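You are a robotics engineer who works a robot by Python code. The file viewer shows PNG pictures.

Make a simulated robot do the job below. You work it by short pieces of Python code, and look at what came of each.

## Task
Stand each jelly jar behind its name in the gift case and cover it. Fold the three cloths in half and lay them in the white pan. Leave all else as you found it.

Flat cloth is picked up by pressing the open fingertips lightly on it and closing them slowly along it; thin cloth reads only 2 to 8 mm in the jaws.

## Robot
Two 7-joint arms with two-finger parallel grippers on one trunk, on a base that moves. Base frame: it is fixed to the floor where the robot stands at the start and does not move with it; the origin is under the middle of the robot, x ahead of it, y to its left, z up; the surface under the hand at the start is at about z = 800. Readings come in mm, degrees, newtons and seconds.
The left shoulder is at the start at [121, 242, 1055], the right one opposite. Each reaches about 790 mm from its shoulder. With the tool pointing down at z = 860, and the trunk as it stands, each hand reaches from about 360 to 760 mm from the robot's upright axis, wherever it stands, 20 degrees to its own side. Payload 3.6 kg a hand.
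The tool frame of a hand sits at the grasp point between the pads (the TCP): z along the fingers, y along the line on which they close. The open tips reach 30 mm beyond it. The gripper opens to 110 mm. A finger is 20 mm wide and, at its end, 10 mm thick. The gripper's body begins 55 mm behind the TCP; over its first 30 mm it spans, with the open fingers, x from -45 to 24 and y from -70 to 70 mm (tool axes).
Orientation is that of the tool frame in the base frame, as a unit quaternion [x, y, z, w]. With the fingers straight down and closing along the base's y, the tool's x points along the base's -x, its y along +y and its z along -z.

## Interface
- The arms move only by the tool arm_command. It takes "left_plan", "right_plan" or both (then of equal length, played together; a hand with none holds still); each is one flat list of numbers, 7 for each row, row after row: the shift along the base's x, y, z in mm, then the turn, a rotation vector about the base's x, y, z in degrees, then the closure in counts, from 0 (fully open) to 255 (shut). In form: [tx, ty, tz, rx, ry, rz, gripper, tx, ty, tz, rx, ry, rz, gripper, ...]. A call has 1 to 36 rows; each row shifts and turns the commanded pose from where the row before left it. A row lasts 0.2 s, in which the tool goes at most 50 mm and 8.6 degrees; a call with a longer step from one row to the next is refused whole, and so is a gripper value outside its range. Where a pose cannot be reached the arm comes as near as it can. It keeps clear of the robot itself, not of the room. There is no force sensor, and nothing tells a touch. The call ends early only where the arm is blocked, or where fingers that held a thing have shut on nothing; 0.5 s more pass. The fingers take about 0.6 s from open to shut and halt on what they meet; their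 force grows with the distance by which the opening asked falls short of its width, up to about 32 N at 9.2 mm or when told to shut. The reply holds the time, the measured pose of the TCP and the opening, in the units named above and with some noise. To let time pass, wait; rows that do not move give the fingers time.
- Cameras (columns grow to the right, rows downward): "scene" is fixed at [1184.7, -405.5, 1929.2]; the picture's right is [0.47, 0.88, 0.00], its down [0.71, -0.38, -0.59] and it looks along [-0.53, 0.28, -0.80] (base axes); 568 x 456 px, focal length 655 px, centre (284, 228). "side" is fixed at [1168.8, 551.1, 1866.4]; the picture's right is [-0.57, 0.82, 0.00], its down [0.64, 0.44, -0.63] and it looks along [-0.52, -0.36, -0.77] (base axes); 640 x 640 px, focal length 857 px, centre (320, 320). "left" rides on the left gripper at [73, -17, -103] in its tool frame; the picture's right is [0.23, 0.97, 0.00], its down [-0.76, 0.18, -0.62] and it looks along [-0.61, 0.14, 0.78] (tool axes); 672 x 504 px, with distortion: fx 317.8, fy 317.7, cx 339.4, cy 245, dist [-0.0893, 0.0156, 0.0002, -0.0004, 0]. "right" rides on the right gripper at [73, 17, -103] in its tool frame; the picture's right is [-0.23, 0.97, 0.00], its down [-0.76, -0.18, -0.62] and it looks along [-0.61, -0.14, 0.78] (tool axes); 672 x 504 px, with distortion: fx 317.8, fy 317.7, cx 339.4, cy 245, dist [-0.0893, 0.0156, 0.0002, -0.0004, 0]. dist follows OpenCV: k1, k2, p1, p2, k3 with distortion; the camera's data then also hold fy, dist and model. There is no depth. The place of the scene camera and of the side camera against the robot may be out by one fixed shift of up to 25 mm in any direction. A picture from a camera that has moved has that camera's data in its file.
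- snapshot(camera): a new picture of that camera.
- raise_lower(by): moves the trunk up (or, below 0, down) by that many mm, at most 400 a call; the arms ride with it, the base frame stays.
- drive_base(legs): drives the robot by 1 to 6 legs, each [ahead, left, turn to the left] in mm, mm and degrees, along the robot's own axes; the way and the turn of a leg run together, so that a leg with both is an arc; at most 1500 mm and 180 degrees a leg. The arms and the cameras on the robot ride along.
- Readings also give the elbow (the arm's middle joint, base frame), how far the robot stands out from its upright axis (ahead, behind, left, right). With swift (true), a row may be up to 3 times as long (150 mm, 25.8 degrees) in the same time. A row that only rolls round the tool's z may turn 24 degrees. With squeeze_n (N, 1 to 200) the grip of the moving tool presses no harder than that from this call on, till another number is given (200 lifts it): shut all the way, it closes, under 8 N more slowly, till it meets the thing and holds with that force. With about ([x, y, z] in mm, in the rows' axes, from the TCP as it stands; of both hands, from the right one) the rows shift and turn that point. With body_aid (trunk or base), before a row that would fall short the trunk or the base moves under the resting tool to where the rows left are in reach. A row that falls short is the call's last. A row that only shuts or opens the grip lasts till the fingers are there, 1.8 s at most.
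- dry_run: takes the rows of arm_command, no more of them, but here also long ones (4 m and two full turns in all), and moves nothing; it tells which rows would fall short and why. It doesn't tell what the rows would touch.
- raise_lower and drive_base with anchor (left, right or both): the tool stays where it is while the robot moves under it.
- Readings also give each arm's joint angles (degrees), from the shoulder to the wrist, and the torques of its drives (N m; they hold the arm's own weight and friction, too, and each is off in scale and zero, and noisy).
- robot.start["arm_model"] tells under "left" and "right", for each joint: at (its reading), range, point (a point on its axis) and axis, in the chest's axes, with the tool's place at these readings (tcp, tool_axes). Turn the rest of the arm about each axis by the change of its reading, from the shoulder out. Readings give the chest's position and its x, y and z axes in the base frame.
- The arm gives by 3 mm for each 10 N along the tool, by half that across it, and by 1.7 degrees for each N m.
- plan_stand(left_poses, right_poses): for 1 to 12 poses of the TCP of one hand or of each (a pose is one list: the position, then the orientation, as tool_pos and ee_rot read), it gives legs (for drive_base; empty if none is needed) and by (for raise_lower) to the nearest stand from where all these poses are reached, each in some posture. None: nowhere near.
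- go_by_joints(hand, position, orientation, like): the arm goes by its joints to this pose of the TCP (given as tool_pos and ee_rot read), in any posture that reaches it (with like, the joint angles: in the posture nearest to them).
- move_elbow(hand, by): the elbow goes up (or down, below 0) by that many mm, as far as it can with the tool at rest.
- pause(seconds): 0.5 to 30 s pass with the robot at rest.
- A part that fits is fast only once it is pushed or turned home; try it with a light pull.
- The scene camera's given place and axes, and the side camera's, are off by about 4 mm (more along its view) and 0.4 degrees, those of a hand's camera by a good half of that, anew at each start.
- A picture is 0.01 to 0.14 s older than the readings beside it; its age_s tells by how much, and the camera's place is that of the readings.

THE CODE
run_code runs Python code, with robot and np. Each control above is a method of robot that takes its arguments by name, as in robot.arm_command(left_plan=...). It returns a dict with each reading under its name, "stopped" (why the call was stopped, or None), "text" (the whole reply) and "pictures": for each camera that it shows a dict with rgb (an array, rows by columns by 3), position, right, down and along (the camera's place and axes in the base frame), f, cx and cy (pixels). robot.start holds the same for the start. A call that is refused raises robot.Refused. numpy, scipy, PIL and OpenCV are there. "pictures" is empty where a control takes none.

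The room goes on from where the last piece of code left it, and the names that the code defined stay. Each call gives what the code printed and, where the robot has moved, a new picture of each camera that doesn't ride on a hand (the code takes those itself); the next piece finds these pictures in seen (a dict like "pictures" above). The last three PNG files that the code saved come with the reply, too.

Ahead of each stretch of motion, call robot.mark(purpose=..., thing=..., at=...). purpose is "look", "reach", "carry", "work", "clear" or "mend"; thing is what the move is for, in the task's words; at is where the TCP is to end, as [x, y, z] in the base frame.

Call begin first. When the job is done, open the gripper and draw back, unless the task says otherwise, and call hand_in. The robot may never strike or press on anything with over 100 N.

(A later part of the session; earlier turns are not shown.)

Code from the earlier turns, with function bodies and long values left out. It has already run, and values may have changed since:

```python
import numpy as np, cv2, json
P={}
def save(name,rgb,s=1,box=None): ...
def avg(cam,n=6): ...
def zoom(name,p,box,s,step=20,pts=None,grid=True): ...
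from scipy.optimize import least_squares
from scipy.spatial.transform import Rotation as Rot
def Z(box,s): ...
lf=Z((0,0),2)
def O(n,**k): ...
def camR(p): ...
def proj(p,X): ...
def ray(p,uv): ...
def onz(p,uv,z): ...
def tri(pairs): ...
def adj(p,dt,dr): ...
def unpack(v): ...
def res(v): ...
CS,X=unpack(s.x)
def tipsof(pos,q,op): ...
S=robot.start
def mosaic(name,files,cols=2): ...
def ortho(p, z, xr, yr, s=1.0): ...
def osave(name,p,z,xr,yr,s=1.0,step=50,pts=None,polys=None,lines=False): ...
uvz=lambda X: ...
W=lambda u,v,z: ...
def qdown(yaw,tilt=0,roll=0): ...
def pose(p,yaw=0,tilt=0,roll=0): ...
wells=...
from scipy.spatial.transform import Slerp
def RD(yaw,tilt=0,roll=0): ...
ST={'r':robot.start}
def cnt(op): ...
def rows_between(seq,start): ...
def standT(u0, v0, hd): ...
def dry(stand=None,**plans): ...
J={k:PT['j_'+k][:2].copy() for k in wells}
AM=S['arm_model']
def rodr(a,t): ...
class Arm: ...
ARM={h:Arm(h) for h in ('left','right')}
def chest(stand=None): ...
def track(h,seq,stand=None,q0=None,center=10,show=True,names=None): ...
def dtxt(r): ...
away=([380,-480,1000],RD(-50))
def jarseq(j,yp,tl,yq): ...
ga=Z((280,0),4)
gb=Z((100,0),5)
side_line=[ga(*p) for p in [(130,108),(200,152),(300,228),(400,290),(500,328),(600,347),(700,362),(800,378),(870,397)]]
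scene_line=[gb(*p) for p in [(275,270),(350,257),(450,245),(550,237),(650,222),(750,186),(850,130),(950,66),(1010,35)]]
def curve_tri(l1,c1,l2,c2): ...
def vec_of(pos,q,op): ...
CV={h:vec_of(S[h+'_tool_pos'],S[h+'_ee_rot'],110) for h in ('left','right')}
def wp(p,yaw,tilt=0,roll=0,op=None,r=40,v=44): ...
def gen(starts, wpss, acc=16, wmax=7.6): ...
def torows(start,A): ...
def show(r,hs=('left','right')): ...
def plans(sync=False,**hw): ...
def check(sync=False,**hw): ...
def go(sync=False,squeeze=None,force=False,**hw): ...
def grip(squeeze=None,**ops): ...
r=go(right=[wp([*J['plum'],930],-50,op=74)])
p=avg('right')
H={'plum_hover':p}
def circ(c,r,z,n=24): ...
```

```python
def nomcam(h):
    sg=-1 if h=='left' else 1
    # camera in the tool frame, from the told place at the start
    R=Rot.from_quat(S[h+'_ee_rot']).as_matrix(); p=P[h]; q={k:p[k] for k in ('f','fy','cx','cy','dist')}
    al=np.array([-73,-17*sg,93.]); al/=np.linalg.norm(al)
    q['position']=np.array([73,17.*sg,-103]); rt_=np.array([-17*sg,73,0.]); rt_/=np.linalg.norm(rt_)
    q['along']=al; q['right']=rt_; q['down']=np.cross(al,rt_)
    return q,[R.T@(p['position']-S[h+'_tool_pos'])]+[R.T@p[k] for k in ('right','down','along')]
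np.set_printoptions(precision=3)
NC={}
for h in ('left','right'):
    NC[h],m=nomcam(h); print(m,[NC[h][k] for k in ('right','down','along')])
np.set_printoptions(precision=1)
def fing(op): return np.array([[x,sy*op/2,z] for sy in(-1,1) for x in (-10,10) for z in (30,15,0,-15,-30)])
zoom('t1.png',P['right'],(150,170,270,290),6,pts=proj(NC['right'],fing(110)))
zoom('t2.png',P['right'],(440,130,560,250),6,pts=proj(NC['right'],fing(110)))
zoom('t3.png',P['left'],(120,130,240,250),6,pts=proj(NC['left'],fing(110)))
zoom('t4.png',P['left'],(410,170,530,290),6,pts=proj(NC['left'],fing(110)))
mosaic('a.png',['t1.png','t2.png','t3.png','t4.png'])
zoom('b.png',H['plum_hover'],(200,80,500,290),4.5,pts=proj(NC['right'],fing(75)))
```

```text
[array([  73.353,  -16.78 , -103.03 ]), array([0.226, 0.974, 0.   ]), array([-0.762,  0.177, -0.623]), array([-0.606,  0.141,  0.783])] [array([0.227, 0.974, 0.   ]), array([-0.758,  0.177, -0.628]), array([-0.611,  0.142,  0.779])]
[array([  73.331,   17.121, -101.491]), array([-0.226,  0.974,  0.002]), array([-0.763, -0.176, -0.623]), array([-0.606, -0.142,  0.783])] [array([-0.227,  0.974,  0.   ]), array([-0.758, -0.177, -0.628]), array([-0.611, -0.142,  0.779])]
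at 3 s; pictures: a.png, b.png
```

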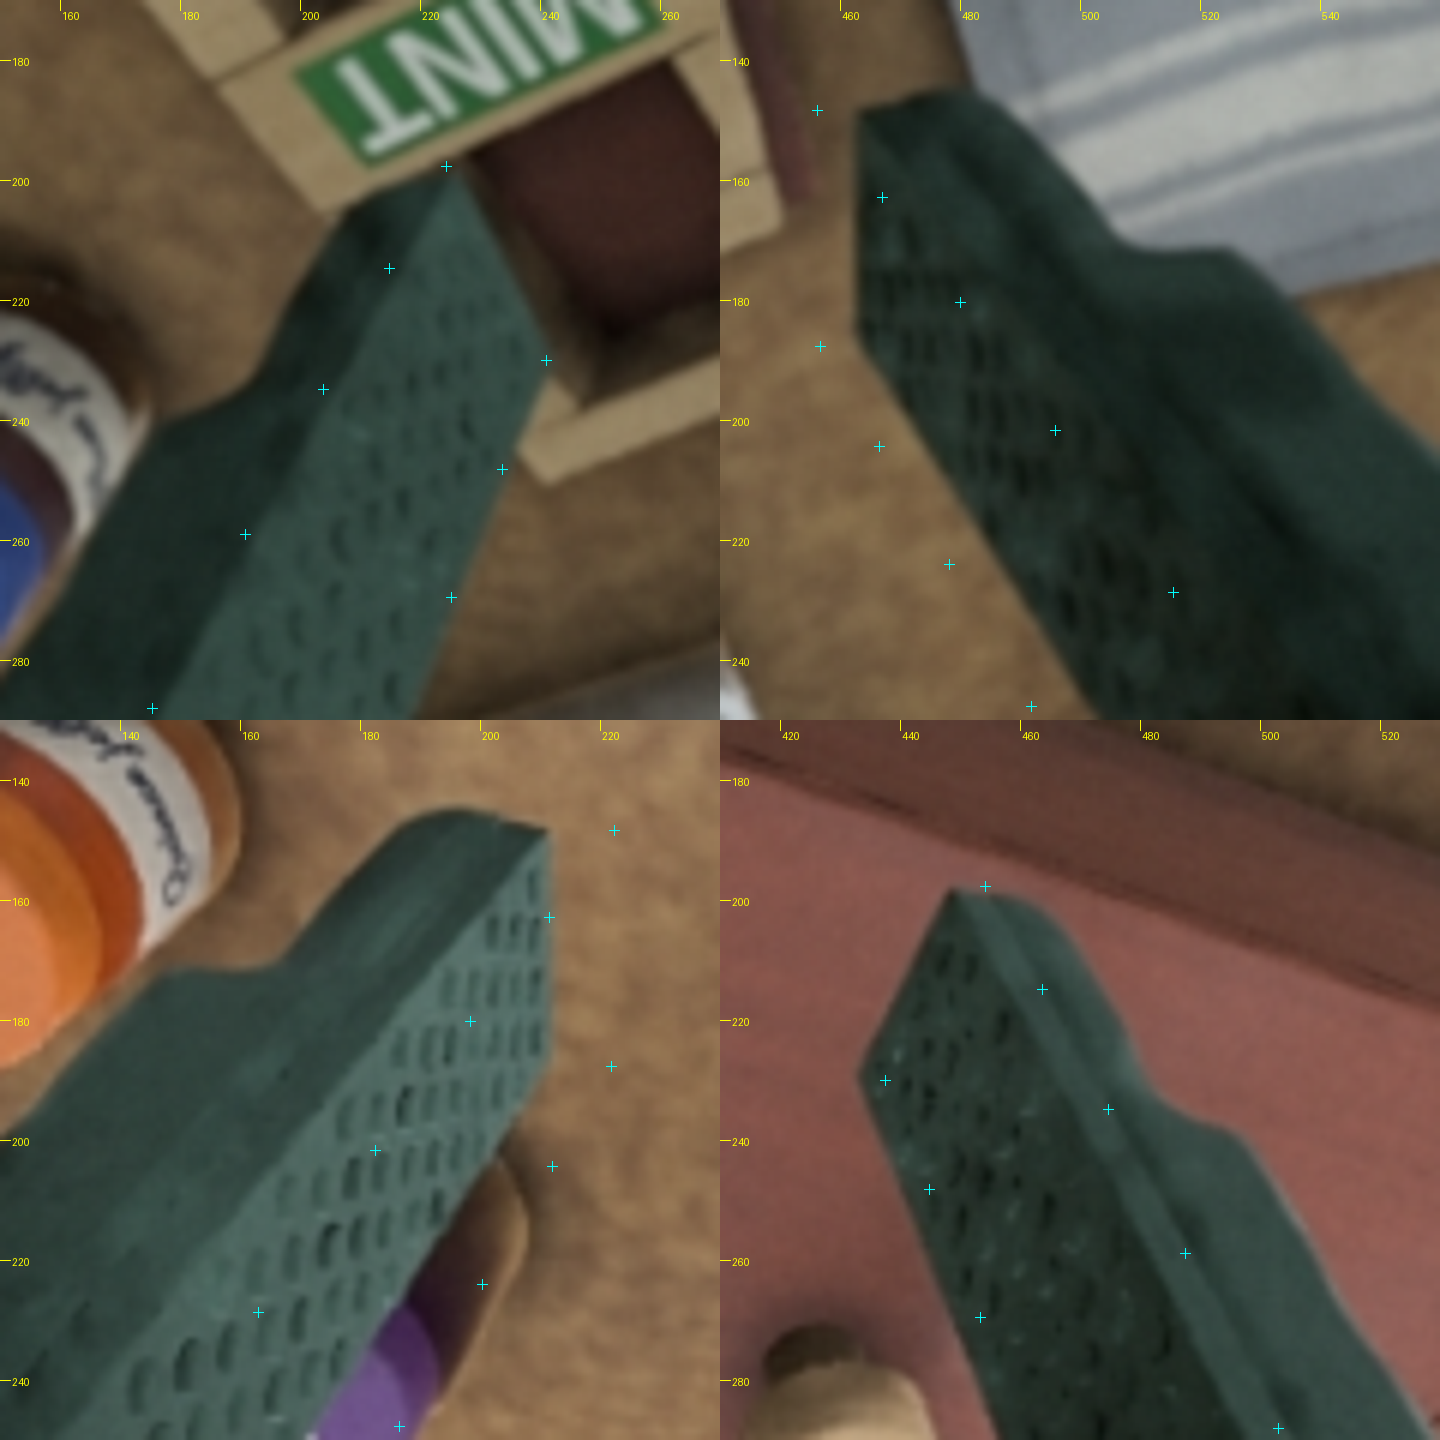

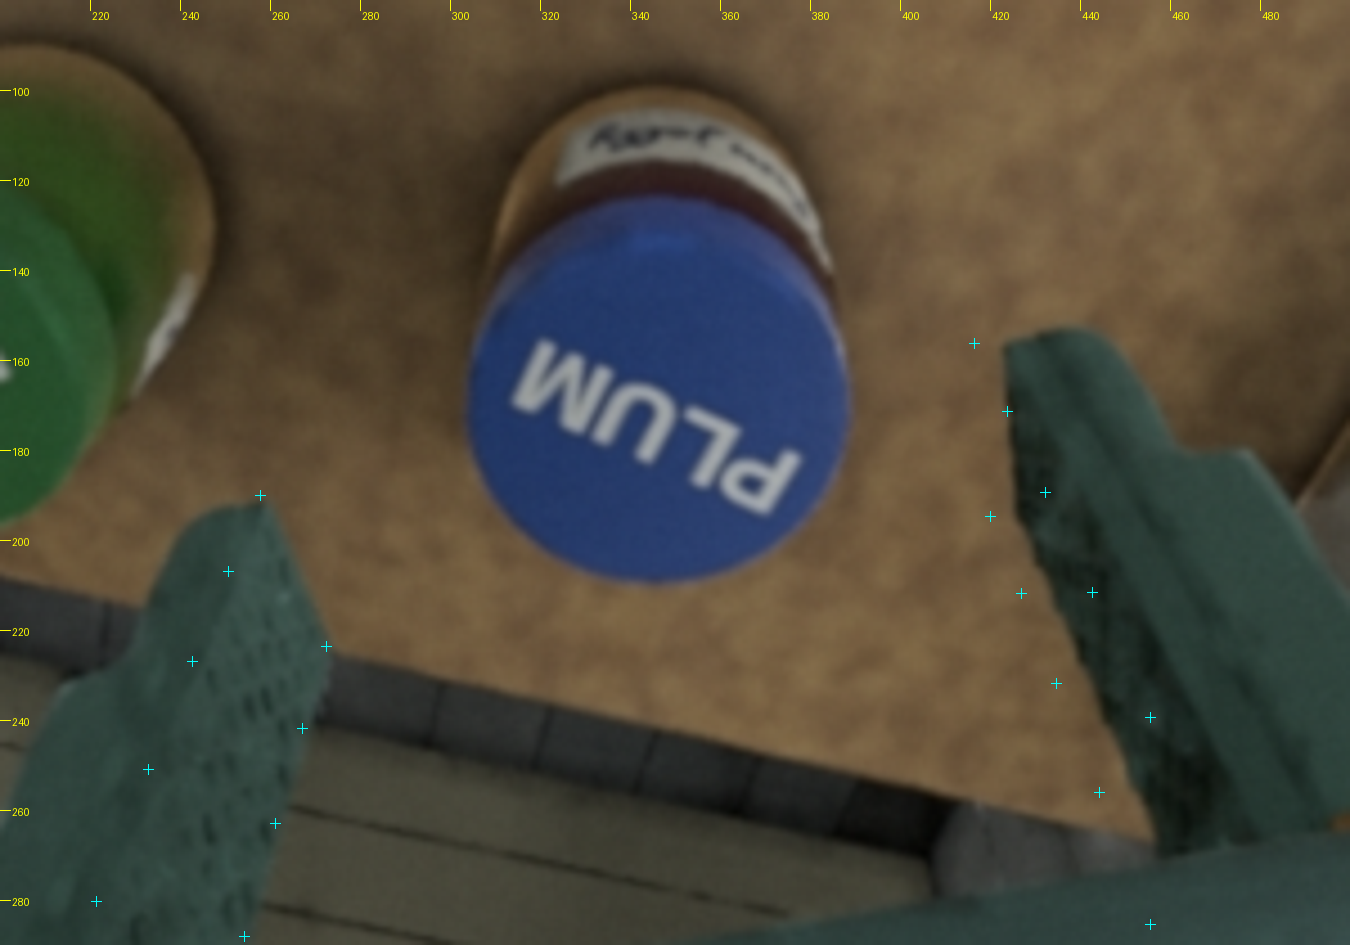

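```python
for h,sg in (('left',-1),('right',1)):
    al=np.array([-0.606,-0.1413*sg,0.783]); al/=np.linalg.norm(al); r_=np.array([-0.1413*sg,0.606,0]); r_/=np.linalg.norm(r_)
    NC[h].update(along=al,right=r_,down=np.cross(al,r_),position=np.array([73.2,17*sg,-102.7]))
a1=Z((150,170),6); a2=Z((440,130),6); a3=Z((120,130),6); a4=Z((410,170),6); a5=Z((200,80),4.5)
fo=[('right',110,-1,1,a1(450,168)),('right',110,-1,-1,a1(548,362)),('right',110,1,1,a2(138,108)),('right',110,1,-1,a2(137,335)),
('right',74.5,-1,1,a5(263,499)),('right',74.5,-1,-1,a5(332,653)),('right',74.5,1,1,a5(1004,345)),('right',74.5,1,-1,a5(1017,515)),
('left',110,-1,1,a3(550,110)),('left',110,-1,-1,a3(550,345)),('left',110,1,1,a4(230,168)),('left',110,1,-1,a4(138,355))]
so={'right':[lf(253,701),lf(414,680),lf(905,609),lf(1129,571)],'left':[lf(213,572),lf(437,609),lf(929,678),lf(1090,696)]}
def res2(v):
    c={'left':adj(NC['left'],v[0:3],v[3:6]),'right':adj(NC['right'],v[6:9],v[9:12])}; e,w,xs,zs,a,b=v[12:]
    r=[v[0:3]/2,v[3:6]/0.25,v[6:9]/2,v[9:12]/0.25,[(w-10)/0.5,(e-1)/1]]
    for h,op,sy,sx,uv in fo: r.append((proj(c[h],[sx*w,sy*(op/2+e),30])[0]-uv)/0.6)
    for h in so:
        for y,uv in zip((-b,-a,a,b),so[h]): r.append((proj(c[h],[xs,y,zs])[0]-uv)/0.5)
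    return np.concatenate(r)
s2=least_squares(res2,np.r_[np.zeros(12),1,10,15,-65,25,45])
np.set_printoptions(precision=2); print(s2.cost,s2.x); print(s2.fun); np.set_printoptions(precision=1)
HC={'left':adj(NC['left'],s2.x[0:3],s2.x[3:6]),'right':adj(NC['right'],s2.x[6:9],s2.x[9:12])}
def hcam(h,n=8,p=None):
    # averaged picture with calibrated mount; p['tool'] = tool pose implied by the told camera place
    p=dict(p or avg(h,n)); Rw=camR(p).T@camR(NC[h]); t=p['position']-Rw@NC[h]['position']; p['tool']=(t,Rw)
    p['position']=t+Rw@HC[h]['position']
    for k in ('right','down','along'): p[k]=Rw@HC[h][k]
    return p
p=hcam('right'); print(p['tool'][0],vec_of(p['tool'][0],Rot.from_matrix(p['tool'][1]).as_quat(),0))
pts=[a5(*q) for q in [(468,400),(480,470),(520,530),(580,570),(655,585),(730,570),(790,535),(835,470),(851,400),(843,345),(474,350)]]
def fitcirc(p,pts,z,c0,r=None):
    Q=np.array([onz(p,q,z)[:2] for q in pts]); f=lambda v:np.linalg.norm(Q-v[:2],axis=1)-(r or v[2])
    s=least_squares(f,np.r_[c0[:2],23.]); return s.x,np.std(s.fun)
for z in (862,865,868,871): print(z,fitcirc(p,pts,z,J['plum']))
bot=[a5(*q) for q in [(497,220),(530,145),(590,100),(660,86),(730,105),(785,155),(818,220)]]
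for z in (800,805,810): print(z,fitcirc(p,bot,z,J['plum']))
H['plum_hover']=p
```

```text
11.0360031668158 [ -0.08   3.24  -1.24  -0.28  -0.     0.11  -0.45  -1.94  -1.02  -0.08  -0.06  -0.01   1.47   9.87  23.19 -64.28  25.63  46.7 ]
[-0.04  1.62 -0.62 -1.12 -0.02  0.46 -0.22 -0.97 -0.51 -0.32 -0.24 -0.04 -0.26  0.47  0.42  1.06  0.47  0.36 -0.42  0.06  0.03  1.74  0.98  0.15
 -0.62 -1.71 -0.55 -1.06 -0.27 -0.79 -0.71  0.12 -0.16 -0.41  1.15 -0.26  0.15  1.01  0.06 -0.51 -0.33  0.59  0.02  0.06  0.21 -0.04 -0.05  0.1
  0.28 -0.16 -0.03 -0.49 -0.31  0.46]
[ 468.4 -427.1  929.4] [ 468.4 -427.1  929.4  -49.8    0.1   -0.4    0. ]
862 (array([ 474.1, -433.7,   25.1]), np.float64(0.2394092982032617))
865 (array([ 473.4, -432.4,   24.6]), np.float64(0.23520760333425114))
868 (array([ 472.6, -431.2,   24.2]), np.float64(0.23100590846515073))
871 (array([ 471.9, -429.9,   23.8]), np.float64(0.22680421359608377))
800 (array([ 474.3, -433.7,   26.7]), np.float64(0.27604721427807916))
805 (array([ 473.5, -432.2,   26.2]), np.float64(0.27012186900153945))
810 (array([ 472.6, -430.6,   25.6]), np.float64(0.26419652372503144))
at 3 s; pictures: none, as the robot has not moved
```

```python
for i,(c,j,z) in enumerate([('side','currant',868.3),('side','currant',805.5),('side','grape',805.5),('left','quince',868.3),('left','quince',805.5),('right','mint',805.5)]):
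    x,y=J[j]
    osave(f't{i}.png',CS[c],z,(x-40,x+40),(y-40,y+40),6,step=100,pts=np.vstack([circ(J[j],23,z,12),circ(J[j],26,z,12)]))
mosaic('a.png',[f't{i}.png' for i in range(6)],3)
```

```text
at 3 s; pictures: a.png
```

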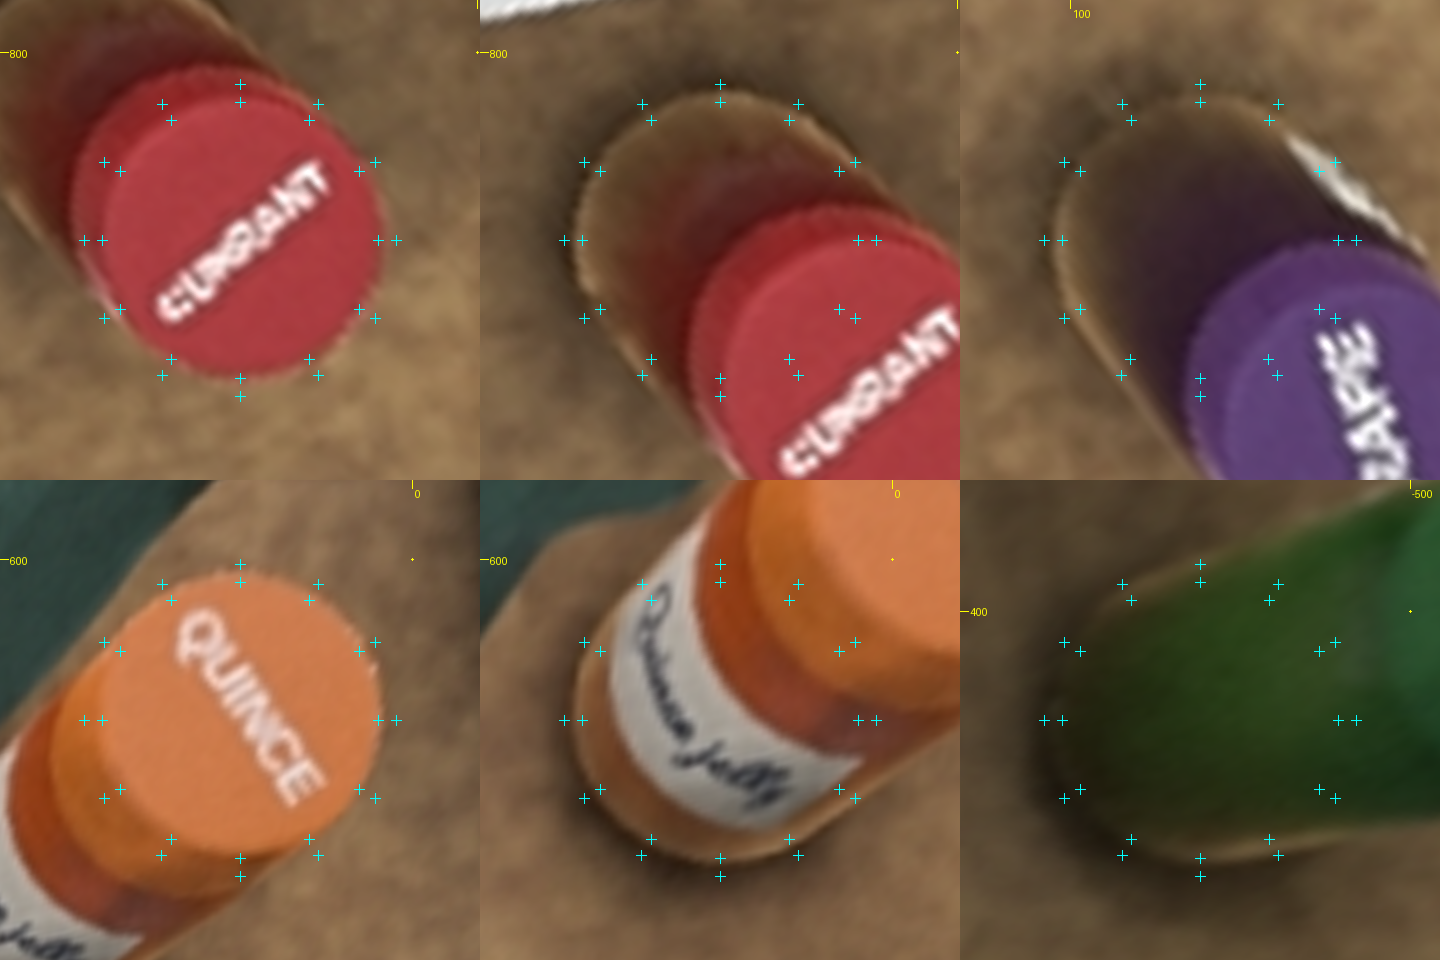

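```python
def mark(pur,thing,at): robot.mark(purpose=pur,thing=thing,at=[float(a) for a in at[:3]])
jp=np.array([471.8,-430.0])
mark('reach','plum jelly jar',[*jp,869])
go(right=[wp([*jp,905],-50,r=10,v=30),wp([*jp,869],-50,v=25)])
r=grip(squeeze=25,right=0)
H['plum_grip']=hcam('right')
w=wells['plum']
mark('carry','plum jelly jar',[*w,877])
go(right=[wp([*jp,925],-50,r=30),wp([*w,925],-50,r=12),wp([*w,913],-50,v=15)])
p=H['plum_over']=hcam('right')
zoom('a.png',H['plum_grip'],(0,0,672,400),2)
zoom('b.png',p,(0,0,672,400),2)
```

```text
5 rows: every row is in reach
right meas [ 470.8 -429.9  869.3  -49.8   -0.    -0.5   75. ] cmd [ 471.8 -430.   869.   -50.     0.     0.    74. ] q [ 106.   80.  -89.  109. -126.  111. -137.] tau [8.78, 0.95, 6.79, -1.05, 0.02, -0.12, 0.22]
t 4.3 stopped None base [1.1, -0.9, 0.0] chest [102.6, 0.2, 1060.1] [0.9589, 0.0, -0.2838]
right meas [ 471.3 -429.8  869.2  -49.8   -0.2   -0.2   49.2] cmd [ 471.8 -430.   869.   -50.     0.     0.     0. ] q [ 106.   80.  -89.  109. -126.  111. -137.] tau [9.13, 0.62, 6.37, -1.13, 0.05, 0.07, 0.17]
t 5.6 stopped None base [1.1, -0.9, 0.0] chest [102.7, 0.1, 1060.1] [0.9589, 0.0, -0.2839]
9 rows: every row is in reach
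right meas [ 370.2 -296.1  913.2  -49.8   -0.     0.1   49.2] cmd [ 371.1 -296.6  913.   -50.     0.     0.     0. ] q [ 111.   77.  -83.  140. -121.  119. -107.] tau [7.41, -0.17, 5.53, -1.99, -0.07, -0.12, 0.24]
t 7.9 stopped None base [1.1, -0.9, 0.0] chest [102.6, 0.2, 1060.4] [0.959, 0.0, -0.2836]
at 8 s; pictures: scene, side, a.png, b.png
```

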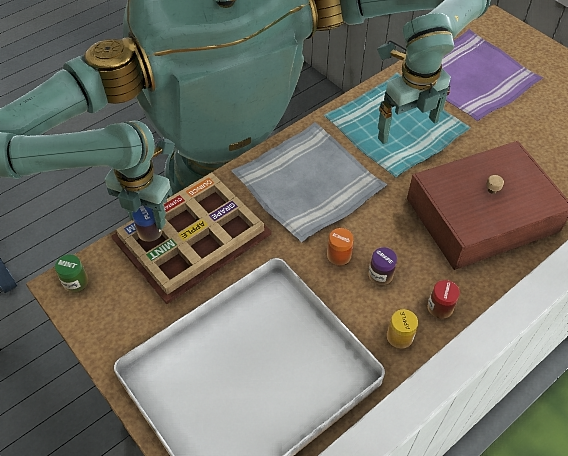

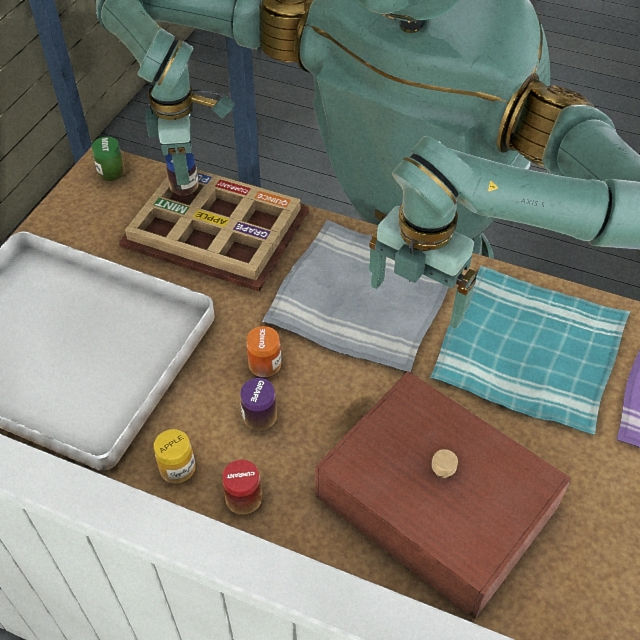

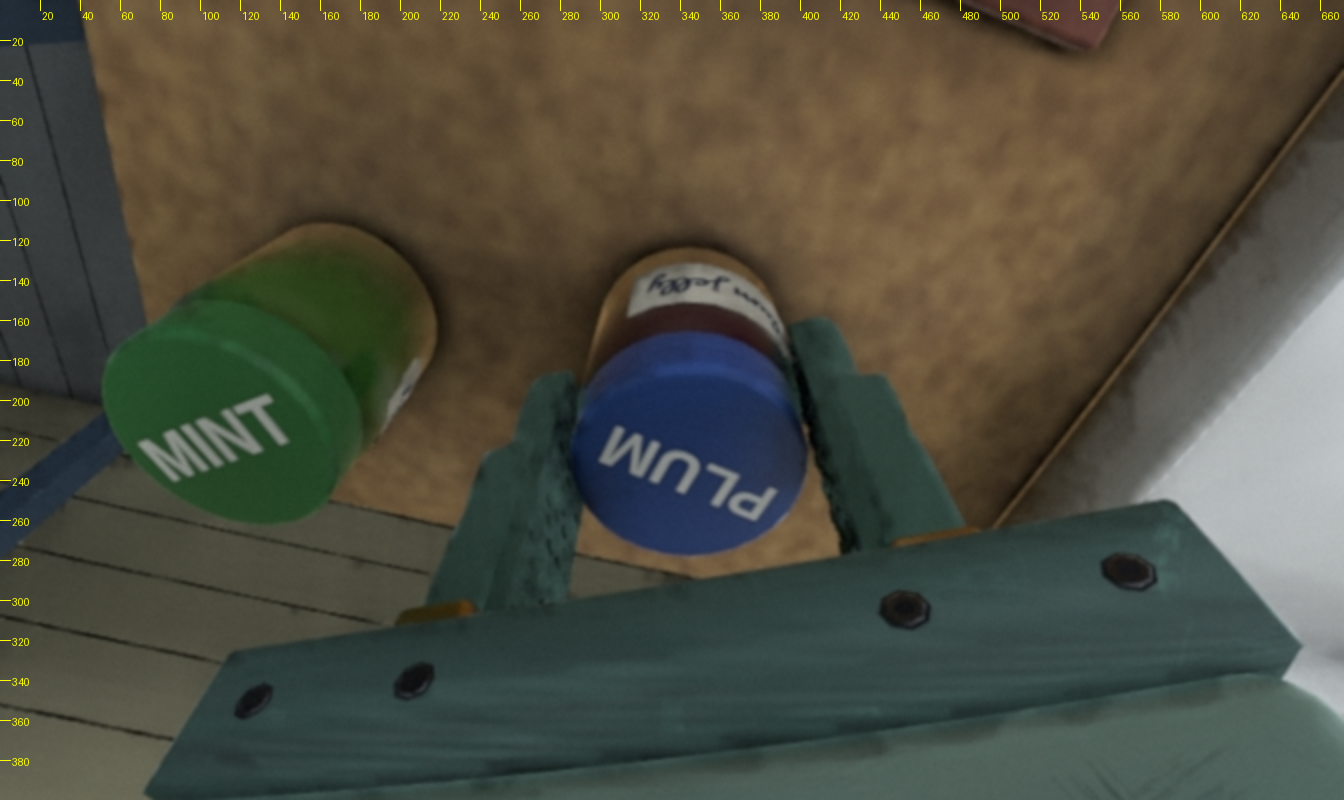

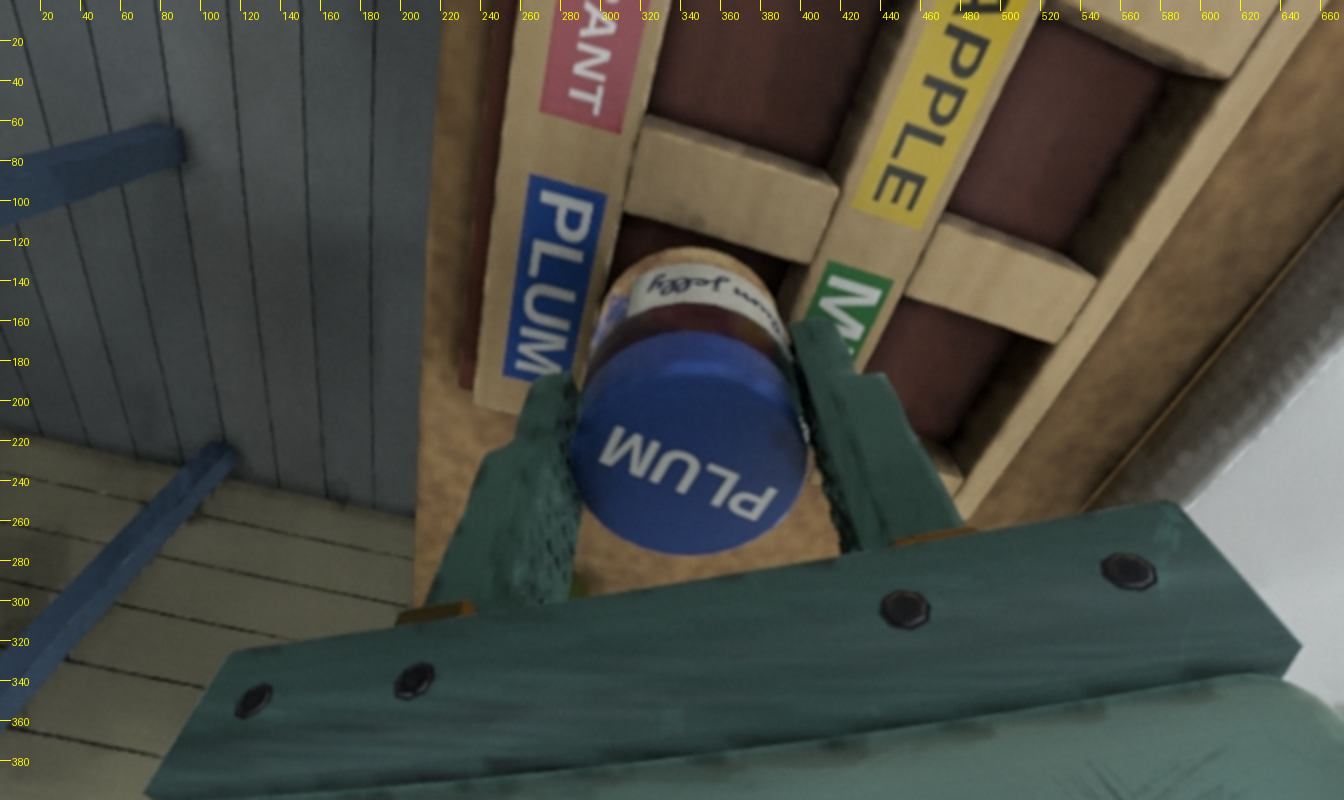

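```python
from scipy.ndimage import map_coordinates, gaussian_filter
import matplotlib
from matplotlib.path import Path as MPath
```

```text
Traceback (most recent call last):
  File "code17", line 3, in <module>
    import matplotlib
ModuleNotFoundError: No module named 'matplotlib'
at 8 s; pictures: none, as the robot has not moved
```

```python
from scipy.ndimage import map_coordinates, gaussian_filter
CM=dict(pu=75.5,pv=83.5,a=54.,lw=62.,lh=20.,lo=41.7,W=241.,D=180.7,v0=10.7)
cols={'grape':(1,1),'apple':(0,1),'mint':(-1,1),'quince':(1,0),'currant':(0,0),'plum':(-1,0)}
def wc(j,m=None):
    m=m or CM; i,k=cols[j]; return np.array([m['v0']+(k-0.5)*m['pv'],i*m['pu']])   # (v,u)
def rect(c,dv,du): return np.array([c+[-dv/2,-du/2],c+[-dv/2,du/2],c+[dv/2,du/2],c+[dv/2,-du/2]])
def cpolys(m=None):
    m=m or CM; o={'out':rect(np.zeros(2),m['D'],m['W'])}
    for j in cols:
        o['w'+j]=rect(wc(j,m),m['a'],m['a']); o['l'+j]=rect(wc(j,m)-[m['lo'],0],m['lh'],m['lw'])
    return o
def toW(q,T):
    q=np.atleast_2d(q); t=np.radians(T[3]); return np.stack([T[0]+q[:,0]*np.cos(t)-q[:,1]*np.sin(t),T[1]+q[:,0]*np.sin(t)+q[:,1]*np.cos(t),np.full(len(q),T[2])],1)
TC=np.array([386.1,-216.5,837.7,11.8])
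p=H['plum_over']
osave('a.png',p,837.7,(290,500),(-370,-160),5,step=20,polys=[toW(q,TC) for q in cpolys().values()])
zoom('b.png',H['plum_grip'],(260,105,440,290),6)
```

```text
at 8 s; pictures: a.png, b.png
```

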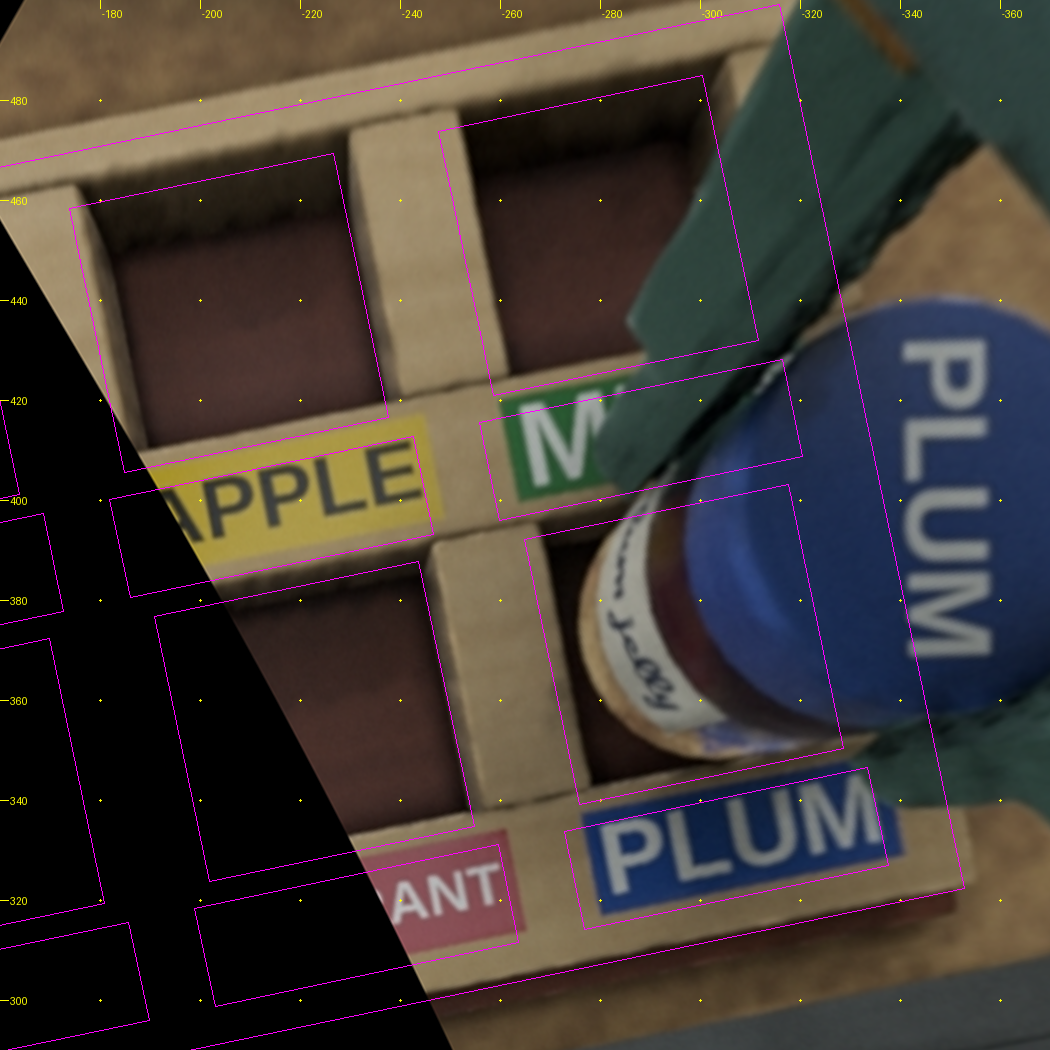

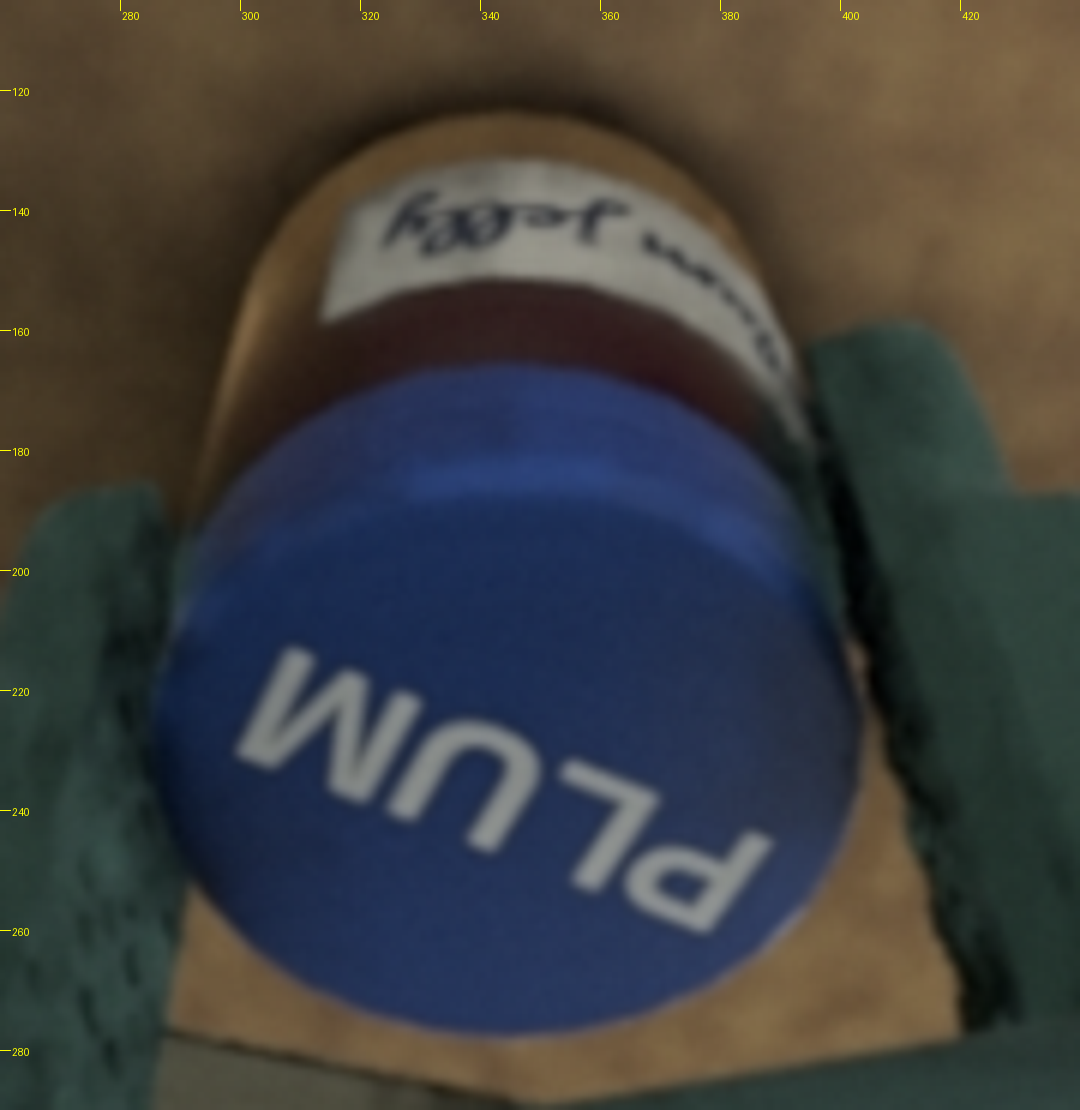

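```python
a6=Z((260,105),6)
g_top=[a6(*q) for q in [(153,730),(163,810),(195,887),(270,965),(380,1020),(510,1038),(630,1022),(730,975),(805,905),(850,810),(863,730)]]
g_bot=[a6(*q) for q in [(250,280),(290,210),(350,155),(430,120),(510,110),(590,121),(665,156),(730,213)]]
h_top=pts[:9]; h_bot=bot[1:-1]
def cres(p,uvs,c,z,r): return np.linalg.norm(np.array([onz(p,q,z)[:2] for q in uvs])-c,axis=1)-r
def f(v):
    c=v[:2]; zt,zb,r1,r2=v[2:6]; c2=v[6:8]
    return np.r_[cres(H['plum_hover'],h_top,c,zt,r1),cres(H['plum_hover'],h_bot,c,zb,r2),cres(H['plum_grip'],g_top,c2,zt,r1),cres(H['plum_grip'],g_bot,c2,zb,r2),(c-c2)*0.5,(zt-zb-63)*0.3]
s3=least_squares(f,[472,-430,870,807,23.5,25,472,-430]); np.set_printoptions(precision=2); print(s3.x,s3.fun.std(),H['plum_grip']['tool'][0])
for z in (866,869,872,875): print(z,fitcirc(H['plum_grip'],g_top,z,jp))
for z in (803,806,809,812,815): print(z,fitcirc(H['plum_grip'],g_bot,z,jp))
p=H['plum_over']; o2=lambda px,py:proj(p,[500-py/5,-160-px/5,837.7])[0]
# rect corner order: 0 near-right, 1 near-left, 2 far-left, 3 far-right
co=[('wapple',2,o2(78,185)),('wapple',3,o2(349,130)),('wapple',0,o2(401,396)),('wmint',2,o2(457,109)),('wmint',1,o2(508,376)),('wmint',3,o2(726,57)),('wcurrant',3,o2(432,542)),('wcurrant',0,o2(485,808)),('wplum',2,o2(539,521)),('wplum',1,o2(592,787)),
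('lapple',3,o2(425,415)),('lapple',0,o2(442,517)),('lmint',2,o2(501,400)),('lmint',1,o2(520,502)),('lcurrant',3,o2(506,829)),('lcurrant',0,o2(525,931)),('lplum',2,o2(582,814)),('lplum',1,o2(601,914)),('lplum',0,o2(904,855)),('out',0,o2(974,880))]
def f(v):
    m=dict(CM); m.update(a=v[6],lw=v[7],lh=v[8],lo=v[9]); pl=cpolys(m); Rr=Rot.from_rotvec(np.radians([v[4],v[5],0])); c=np.array([371,-297,v[2]])
    return np.r_[np.concatenate([proj(p,Rr.apply(toW(pl[n][i],v[:4])-c)+c)[0]-uv for n,i,uv in co]),v[4]/0.5,v[5]/0.5]
s4=least_squares(f,[*TC,0,0,54,62,20,41.7]); print(s4.x,s4.fun.std()); print('well',toW(wc('plum'),s4.x[:4]),'tool',p['tool'][0])
```

```text
[ 472.2  -430.45  870.75  807.99   23.45   24.91  472.43 -431.03] 0.17704984812066868 [ 471.25 -429.91  868.21]
866 (array([ 474.05, -434.32,   24.46]), np.float64(0.13881863178474824))
869 (array([ 472.98, -432.35,   23.77]), np.float64(0.13489091450764837))
872 (array([ 471.91, -430.37,   23.08]), np.float64(0.13096319723053956))
875 (array([ 470.85, -428.4 ,   22.39]), np.float64(0.12703547995343578))
803 (array([ 474.13, -433.28,   26.08]), np.float64(0.06261075126000128))
806 (array([ 473.46, -432.06,   25.62]), np.float64(0.061499515120886514))
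809 (array([ 472.79, -430.84,   25.15]), np.float64(0.06038827898177001))
812 (array([ 472.12, -429.62,   24.69]), np.float64(0.05927704284263372))
815 (array([ 471.44, -428.39,   24.23]), np.float64(0.05816580670351624))
[ 389.53 -218.97  839.44   11.34    0.19    0.04   53.92   60.17   20.4    41.69] 0.6100037524765239
well [[ 373.94 -299.1   839.44]] tool [ 370.34 -296.03  912.06]
at 8 s; pictures: none, as the robot has not moved
```

```python
CM.update(a=54.,lw=60.2,lh=20.3)
t=CV['right'][:2]+[2.4,-2.0]
mark('carry','plum jelly jar',[*t,876])
r=go(right=[wp([*t,907],-50,r=3,v=8),wp([*t,876],-50,v=10)])
p=H['plum_in']=hcam('right')
zoom('b.png',p,(0,0,672,400),2)
```

```text
5 rows: every row is in reach
right meas [ 372.5  -298.2   880.3   -49.8     0.26   -0.01   49.2 ] cmd [ 373.5 -298.6  876.   -50.     0.     0.     0. ] q [ 106.   78.  -86.  141. -124.  113. -105.] tau [4.67, -0.89, 2.83, -0.78, 0.45, -0.09, 0.26]
t 9.1 stopped None base [1.1, -0.9, 0.0] chest [101.8, 0.2, 1060.8] [0.9593, -0.0001, -0.2825]
at 9 s; pictures: scene, side, b.png
```

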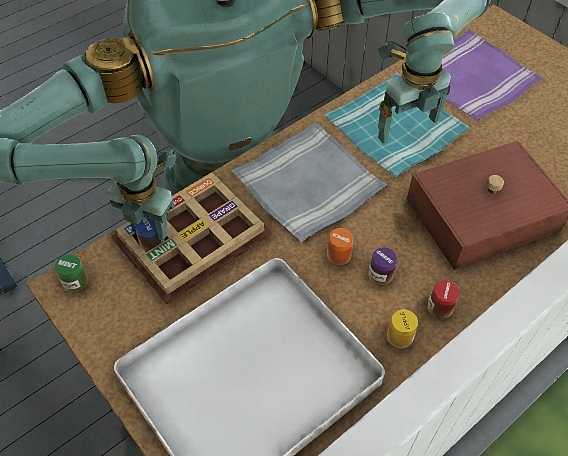

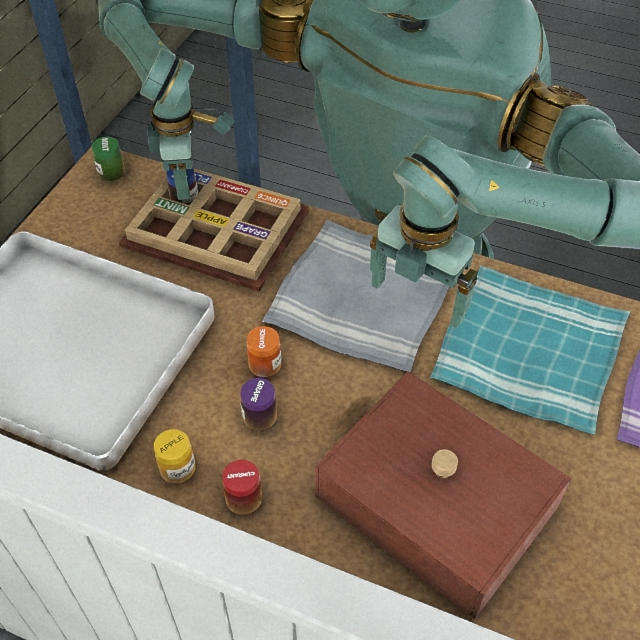

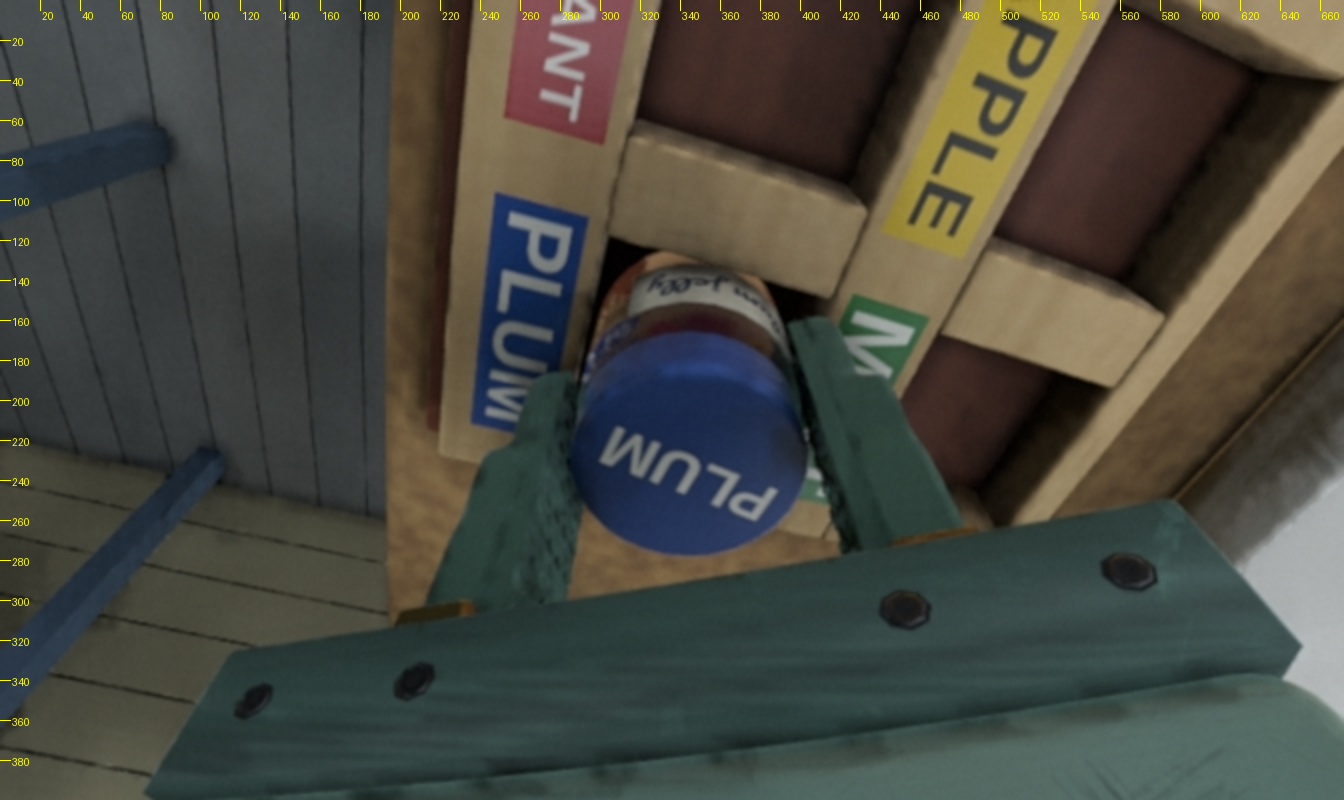

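```python
m_top=[lf(*q) for q in [(102,388),(112,427),(143,472),(195,507),(265,523),(310,511)]]
c,sd=fitcirc(H['plum_grip'],m_top,870.75,J['mint'],r=23.45); print(c,sd)
m_bot=[lf(*q) for q in [(325,221),(370,232),(410,265),(433,305),(436,345)]]
print(fitcirc(H['plum_grip'],m_bot,808,J['mint'],r=24.9))
jm=c[:2]+[0.8,-0.4]
assert np.linalg.norm(jm-J['mint'])<8
t=CV['right'][:2].copy()
mark('clear','plum jelly jar',[*t,930])
grip(right=68)
mark('reach','mint jelly jar',[*jm,869])
go(right=[wp([*t,940],-50,op=70,r=22),wp([*jm,935],-50,op=76,r=25),wp([*jm,869],-50,v=28)])
r=grip(squeeze=25,right=0)
H['mint_grip']=hcam('right')
w=toW(wc('mint'),s4.x[:4])[0][:2]+[-0.3,0.6]; print(w)
mark('carry','mint jelly jar',[*w,879])
go(right=[wp([*(jm+[10,2]),925],-50,r=35),wp([w[0]+5,-370,930],-50,r=40),wp([*w,925],-50,r=12),wp([*w,913],-50,v=15)])
p=H['mint_over']=hcam('right')
zoom('a.png',H['mint_grip'],(260,105,440,290),6)
osave('b.png',p,839,(340,560),(-370,-150),5,step=20,polys=[toW(q,s4.x[:4]) for q in cpolys().values()])
```

```text
[ 384.83 -465.86   23.  ] 0.38635097910011285
(array([ 384.92, -466.74,   23.  ]), np.float64(0.1717205403913448))
right meas [ 372.1  -297.7   876.5   -49.8     0.1    -0.21   68.2 ] cmd [ 373.5 -298.6  876.   -50.     0.     0.    68. ] q [ 105.   78.  -86.  141. -125.  113. -104.] tau [7.01, 0.7, 4.94, -1.29, 0.02, -0.13, 0.26]
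t 9.7 stopped None base [1.1, -0.9, 0.0] chest [102.4, 0.1, 1060.3] [0.959, 0.0, -0.2834]
11 rows: every row is in reach
right meas [ 384.6  -466.    868.8   -49.9     0.05   -0.1    74.2 ] cmd [ 385.63 -466.26  869.    -50.      0.      0.     76.  ] q [ 110.   98.  -92.  121. -126.  112. -143.] tau [5.37, -0.07, 6.52, -1.48, -0.06, 0.07, 0.14]
t 12.4 stopped None base [1.1, -0.9, 0.0] chest [102.9, -0.2, 1059.6] [0.9586, 0.0, -0.2846]
right meas [ 384.7  -465.8   869.1   -49.9     0.05   -0.1    49.  ] cmd [ 385.63 -466.26  869.    -50.      0.      0.      0.  ] q [ 110.   98.  -92.  121. -126.  112. -143.] tau [3.96, -1.09, 6.09, -1.42, 0.03, 0.03, 0.23]
t 13.3 stopped None base [1.1, -0.9, 0.0] chest [102.9, -0.2, 1059.5] [0.9586, 0.0001, -0.2846]
[ 455.51 -282.07]
10 rows: every row is in reach
right meas [ 454.4  -281.5   913.2   -49.9    -0.16   -0.2    49.  ] cmd [ 455.51 -282.07  913.    -50.      0.      0.      0.  ] q [ 110.   64.  -84.  123. -125.  120. -112.] tau [10.75, 0.13, 6.59, -1.52, -0.05, -0.11, 0.19]
t 15.8 stopped None base [1.1, -0.9, 0.0] chest [102.9, -0.2, 1059.6] [0.9587, 0.0, -0.2846]
at 16 s; pictures: scene, side, a.png, b.png
```

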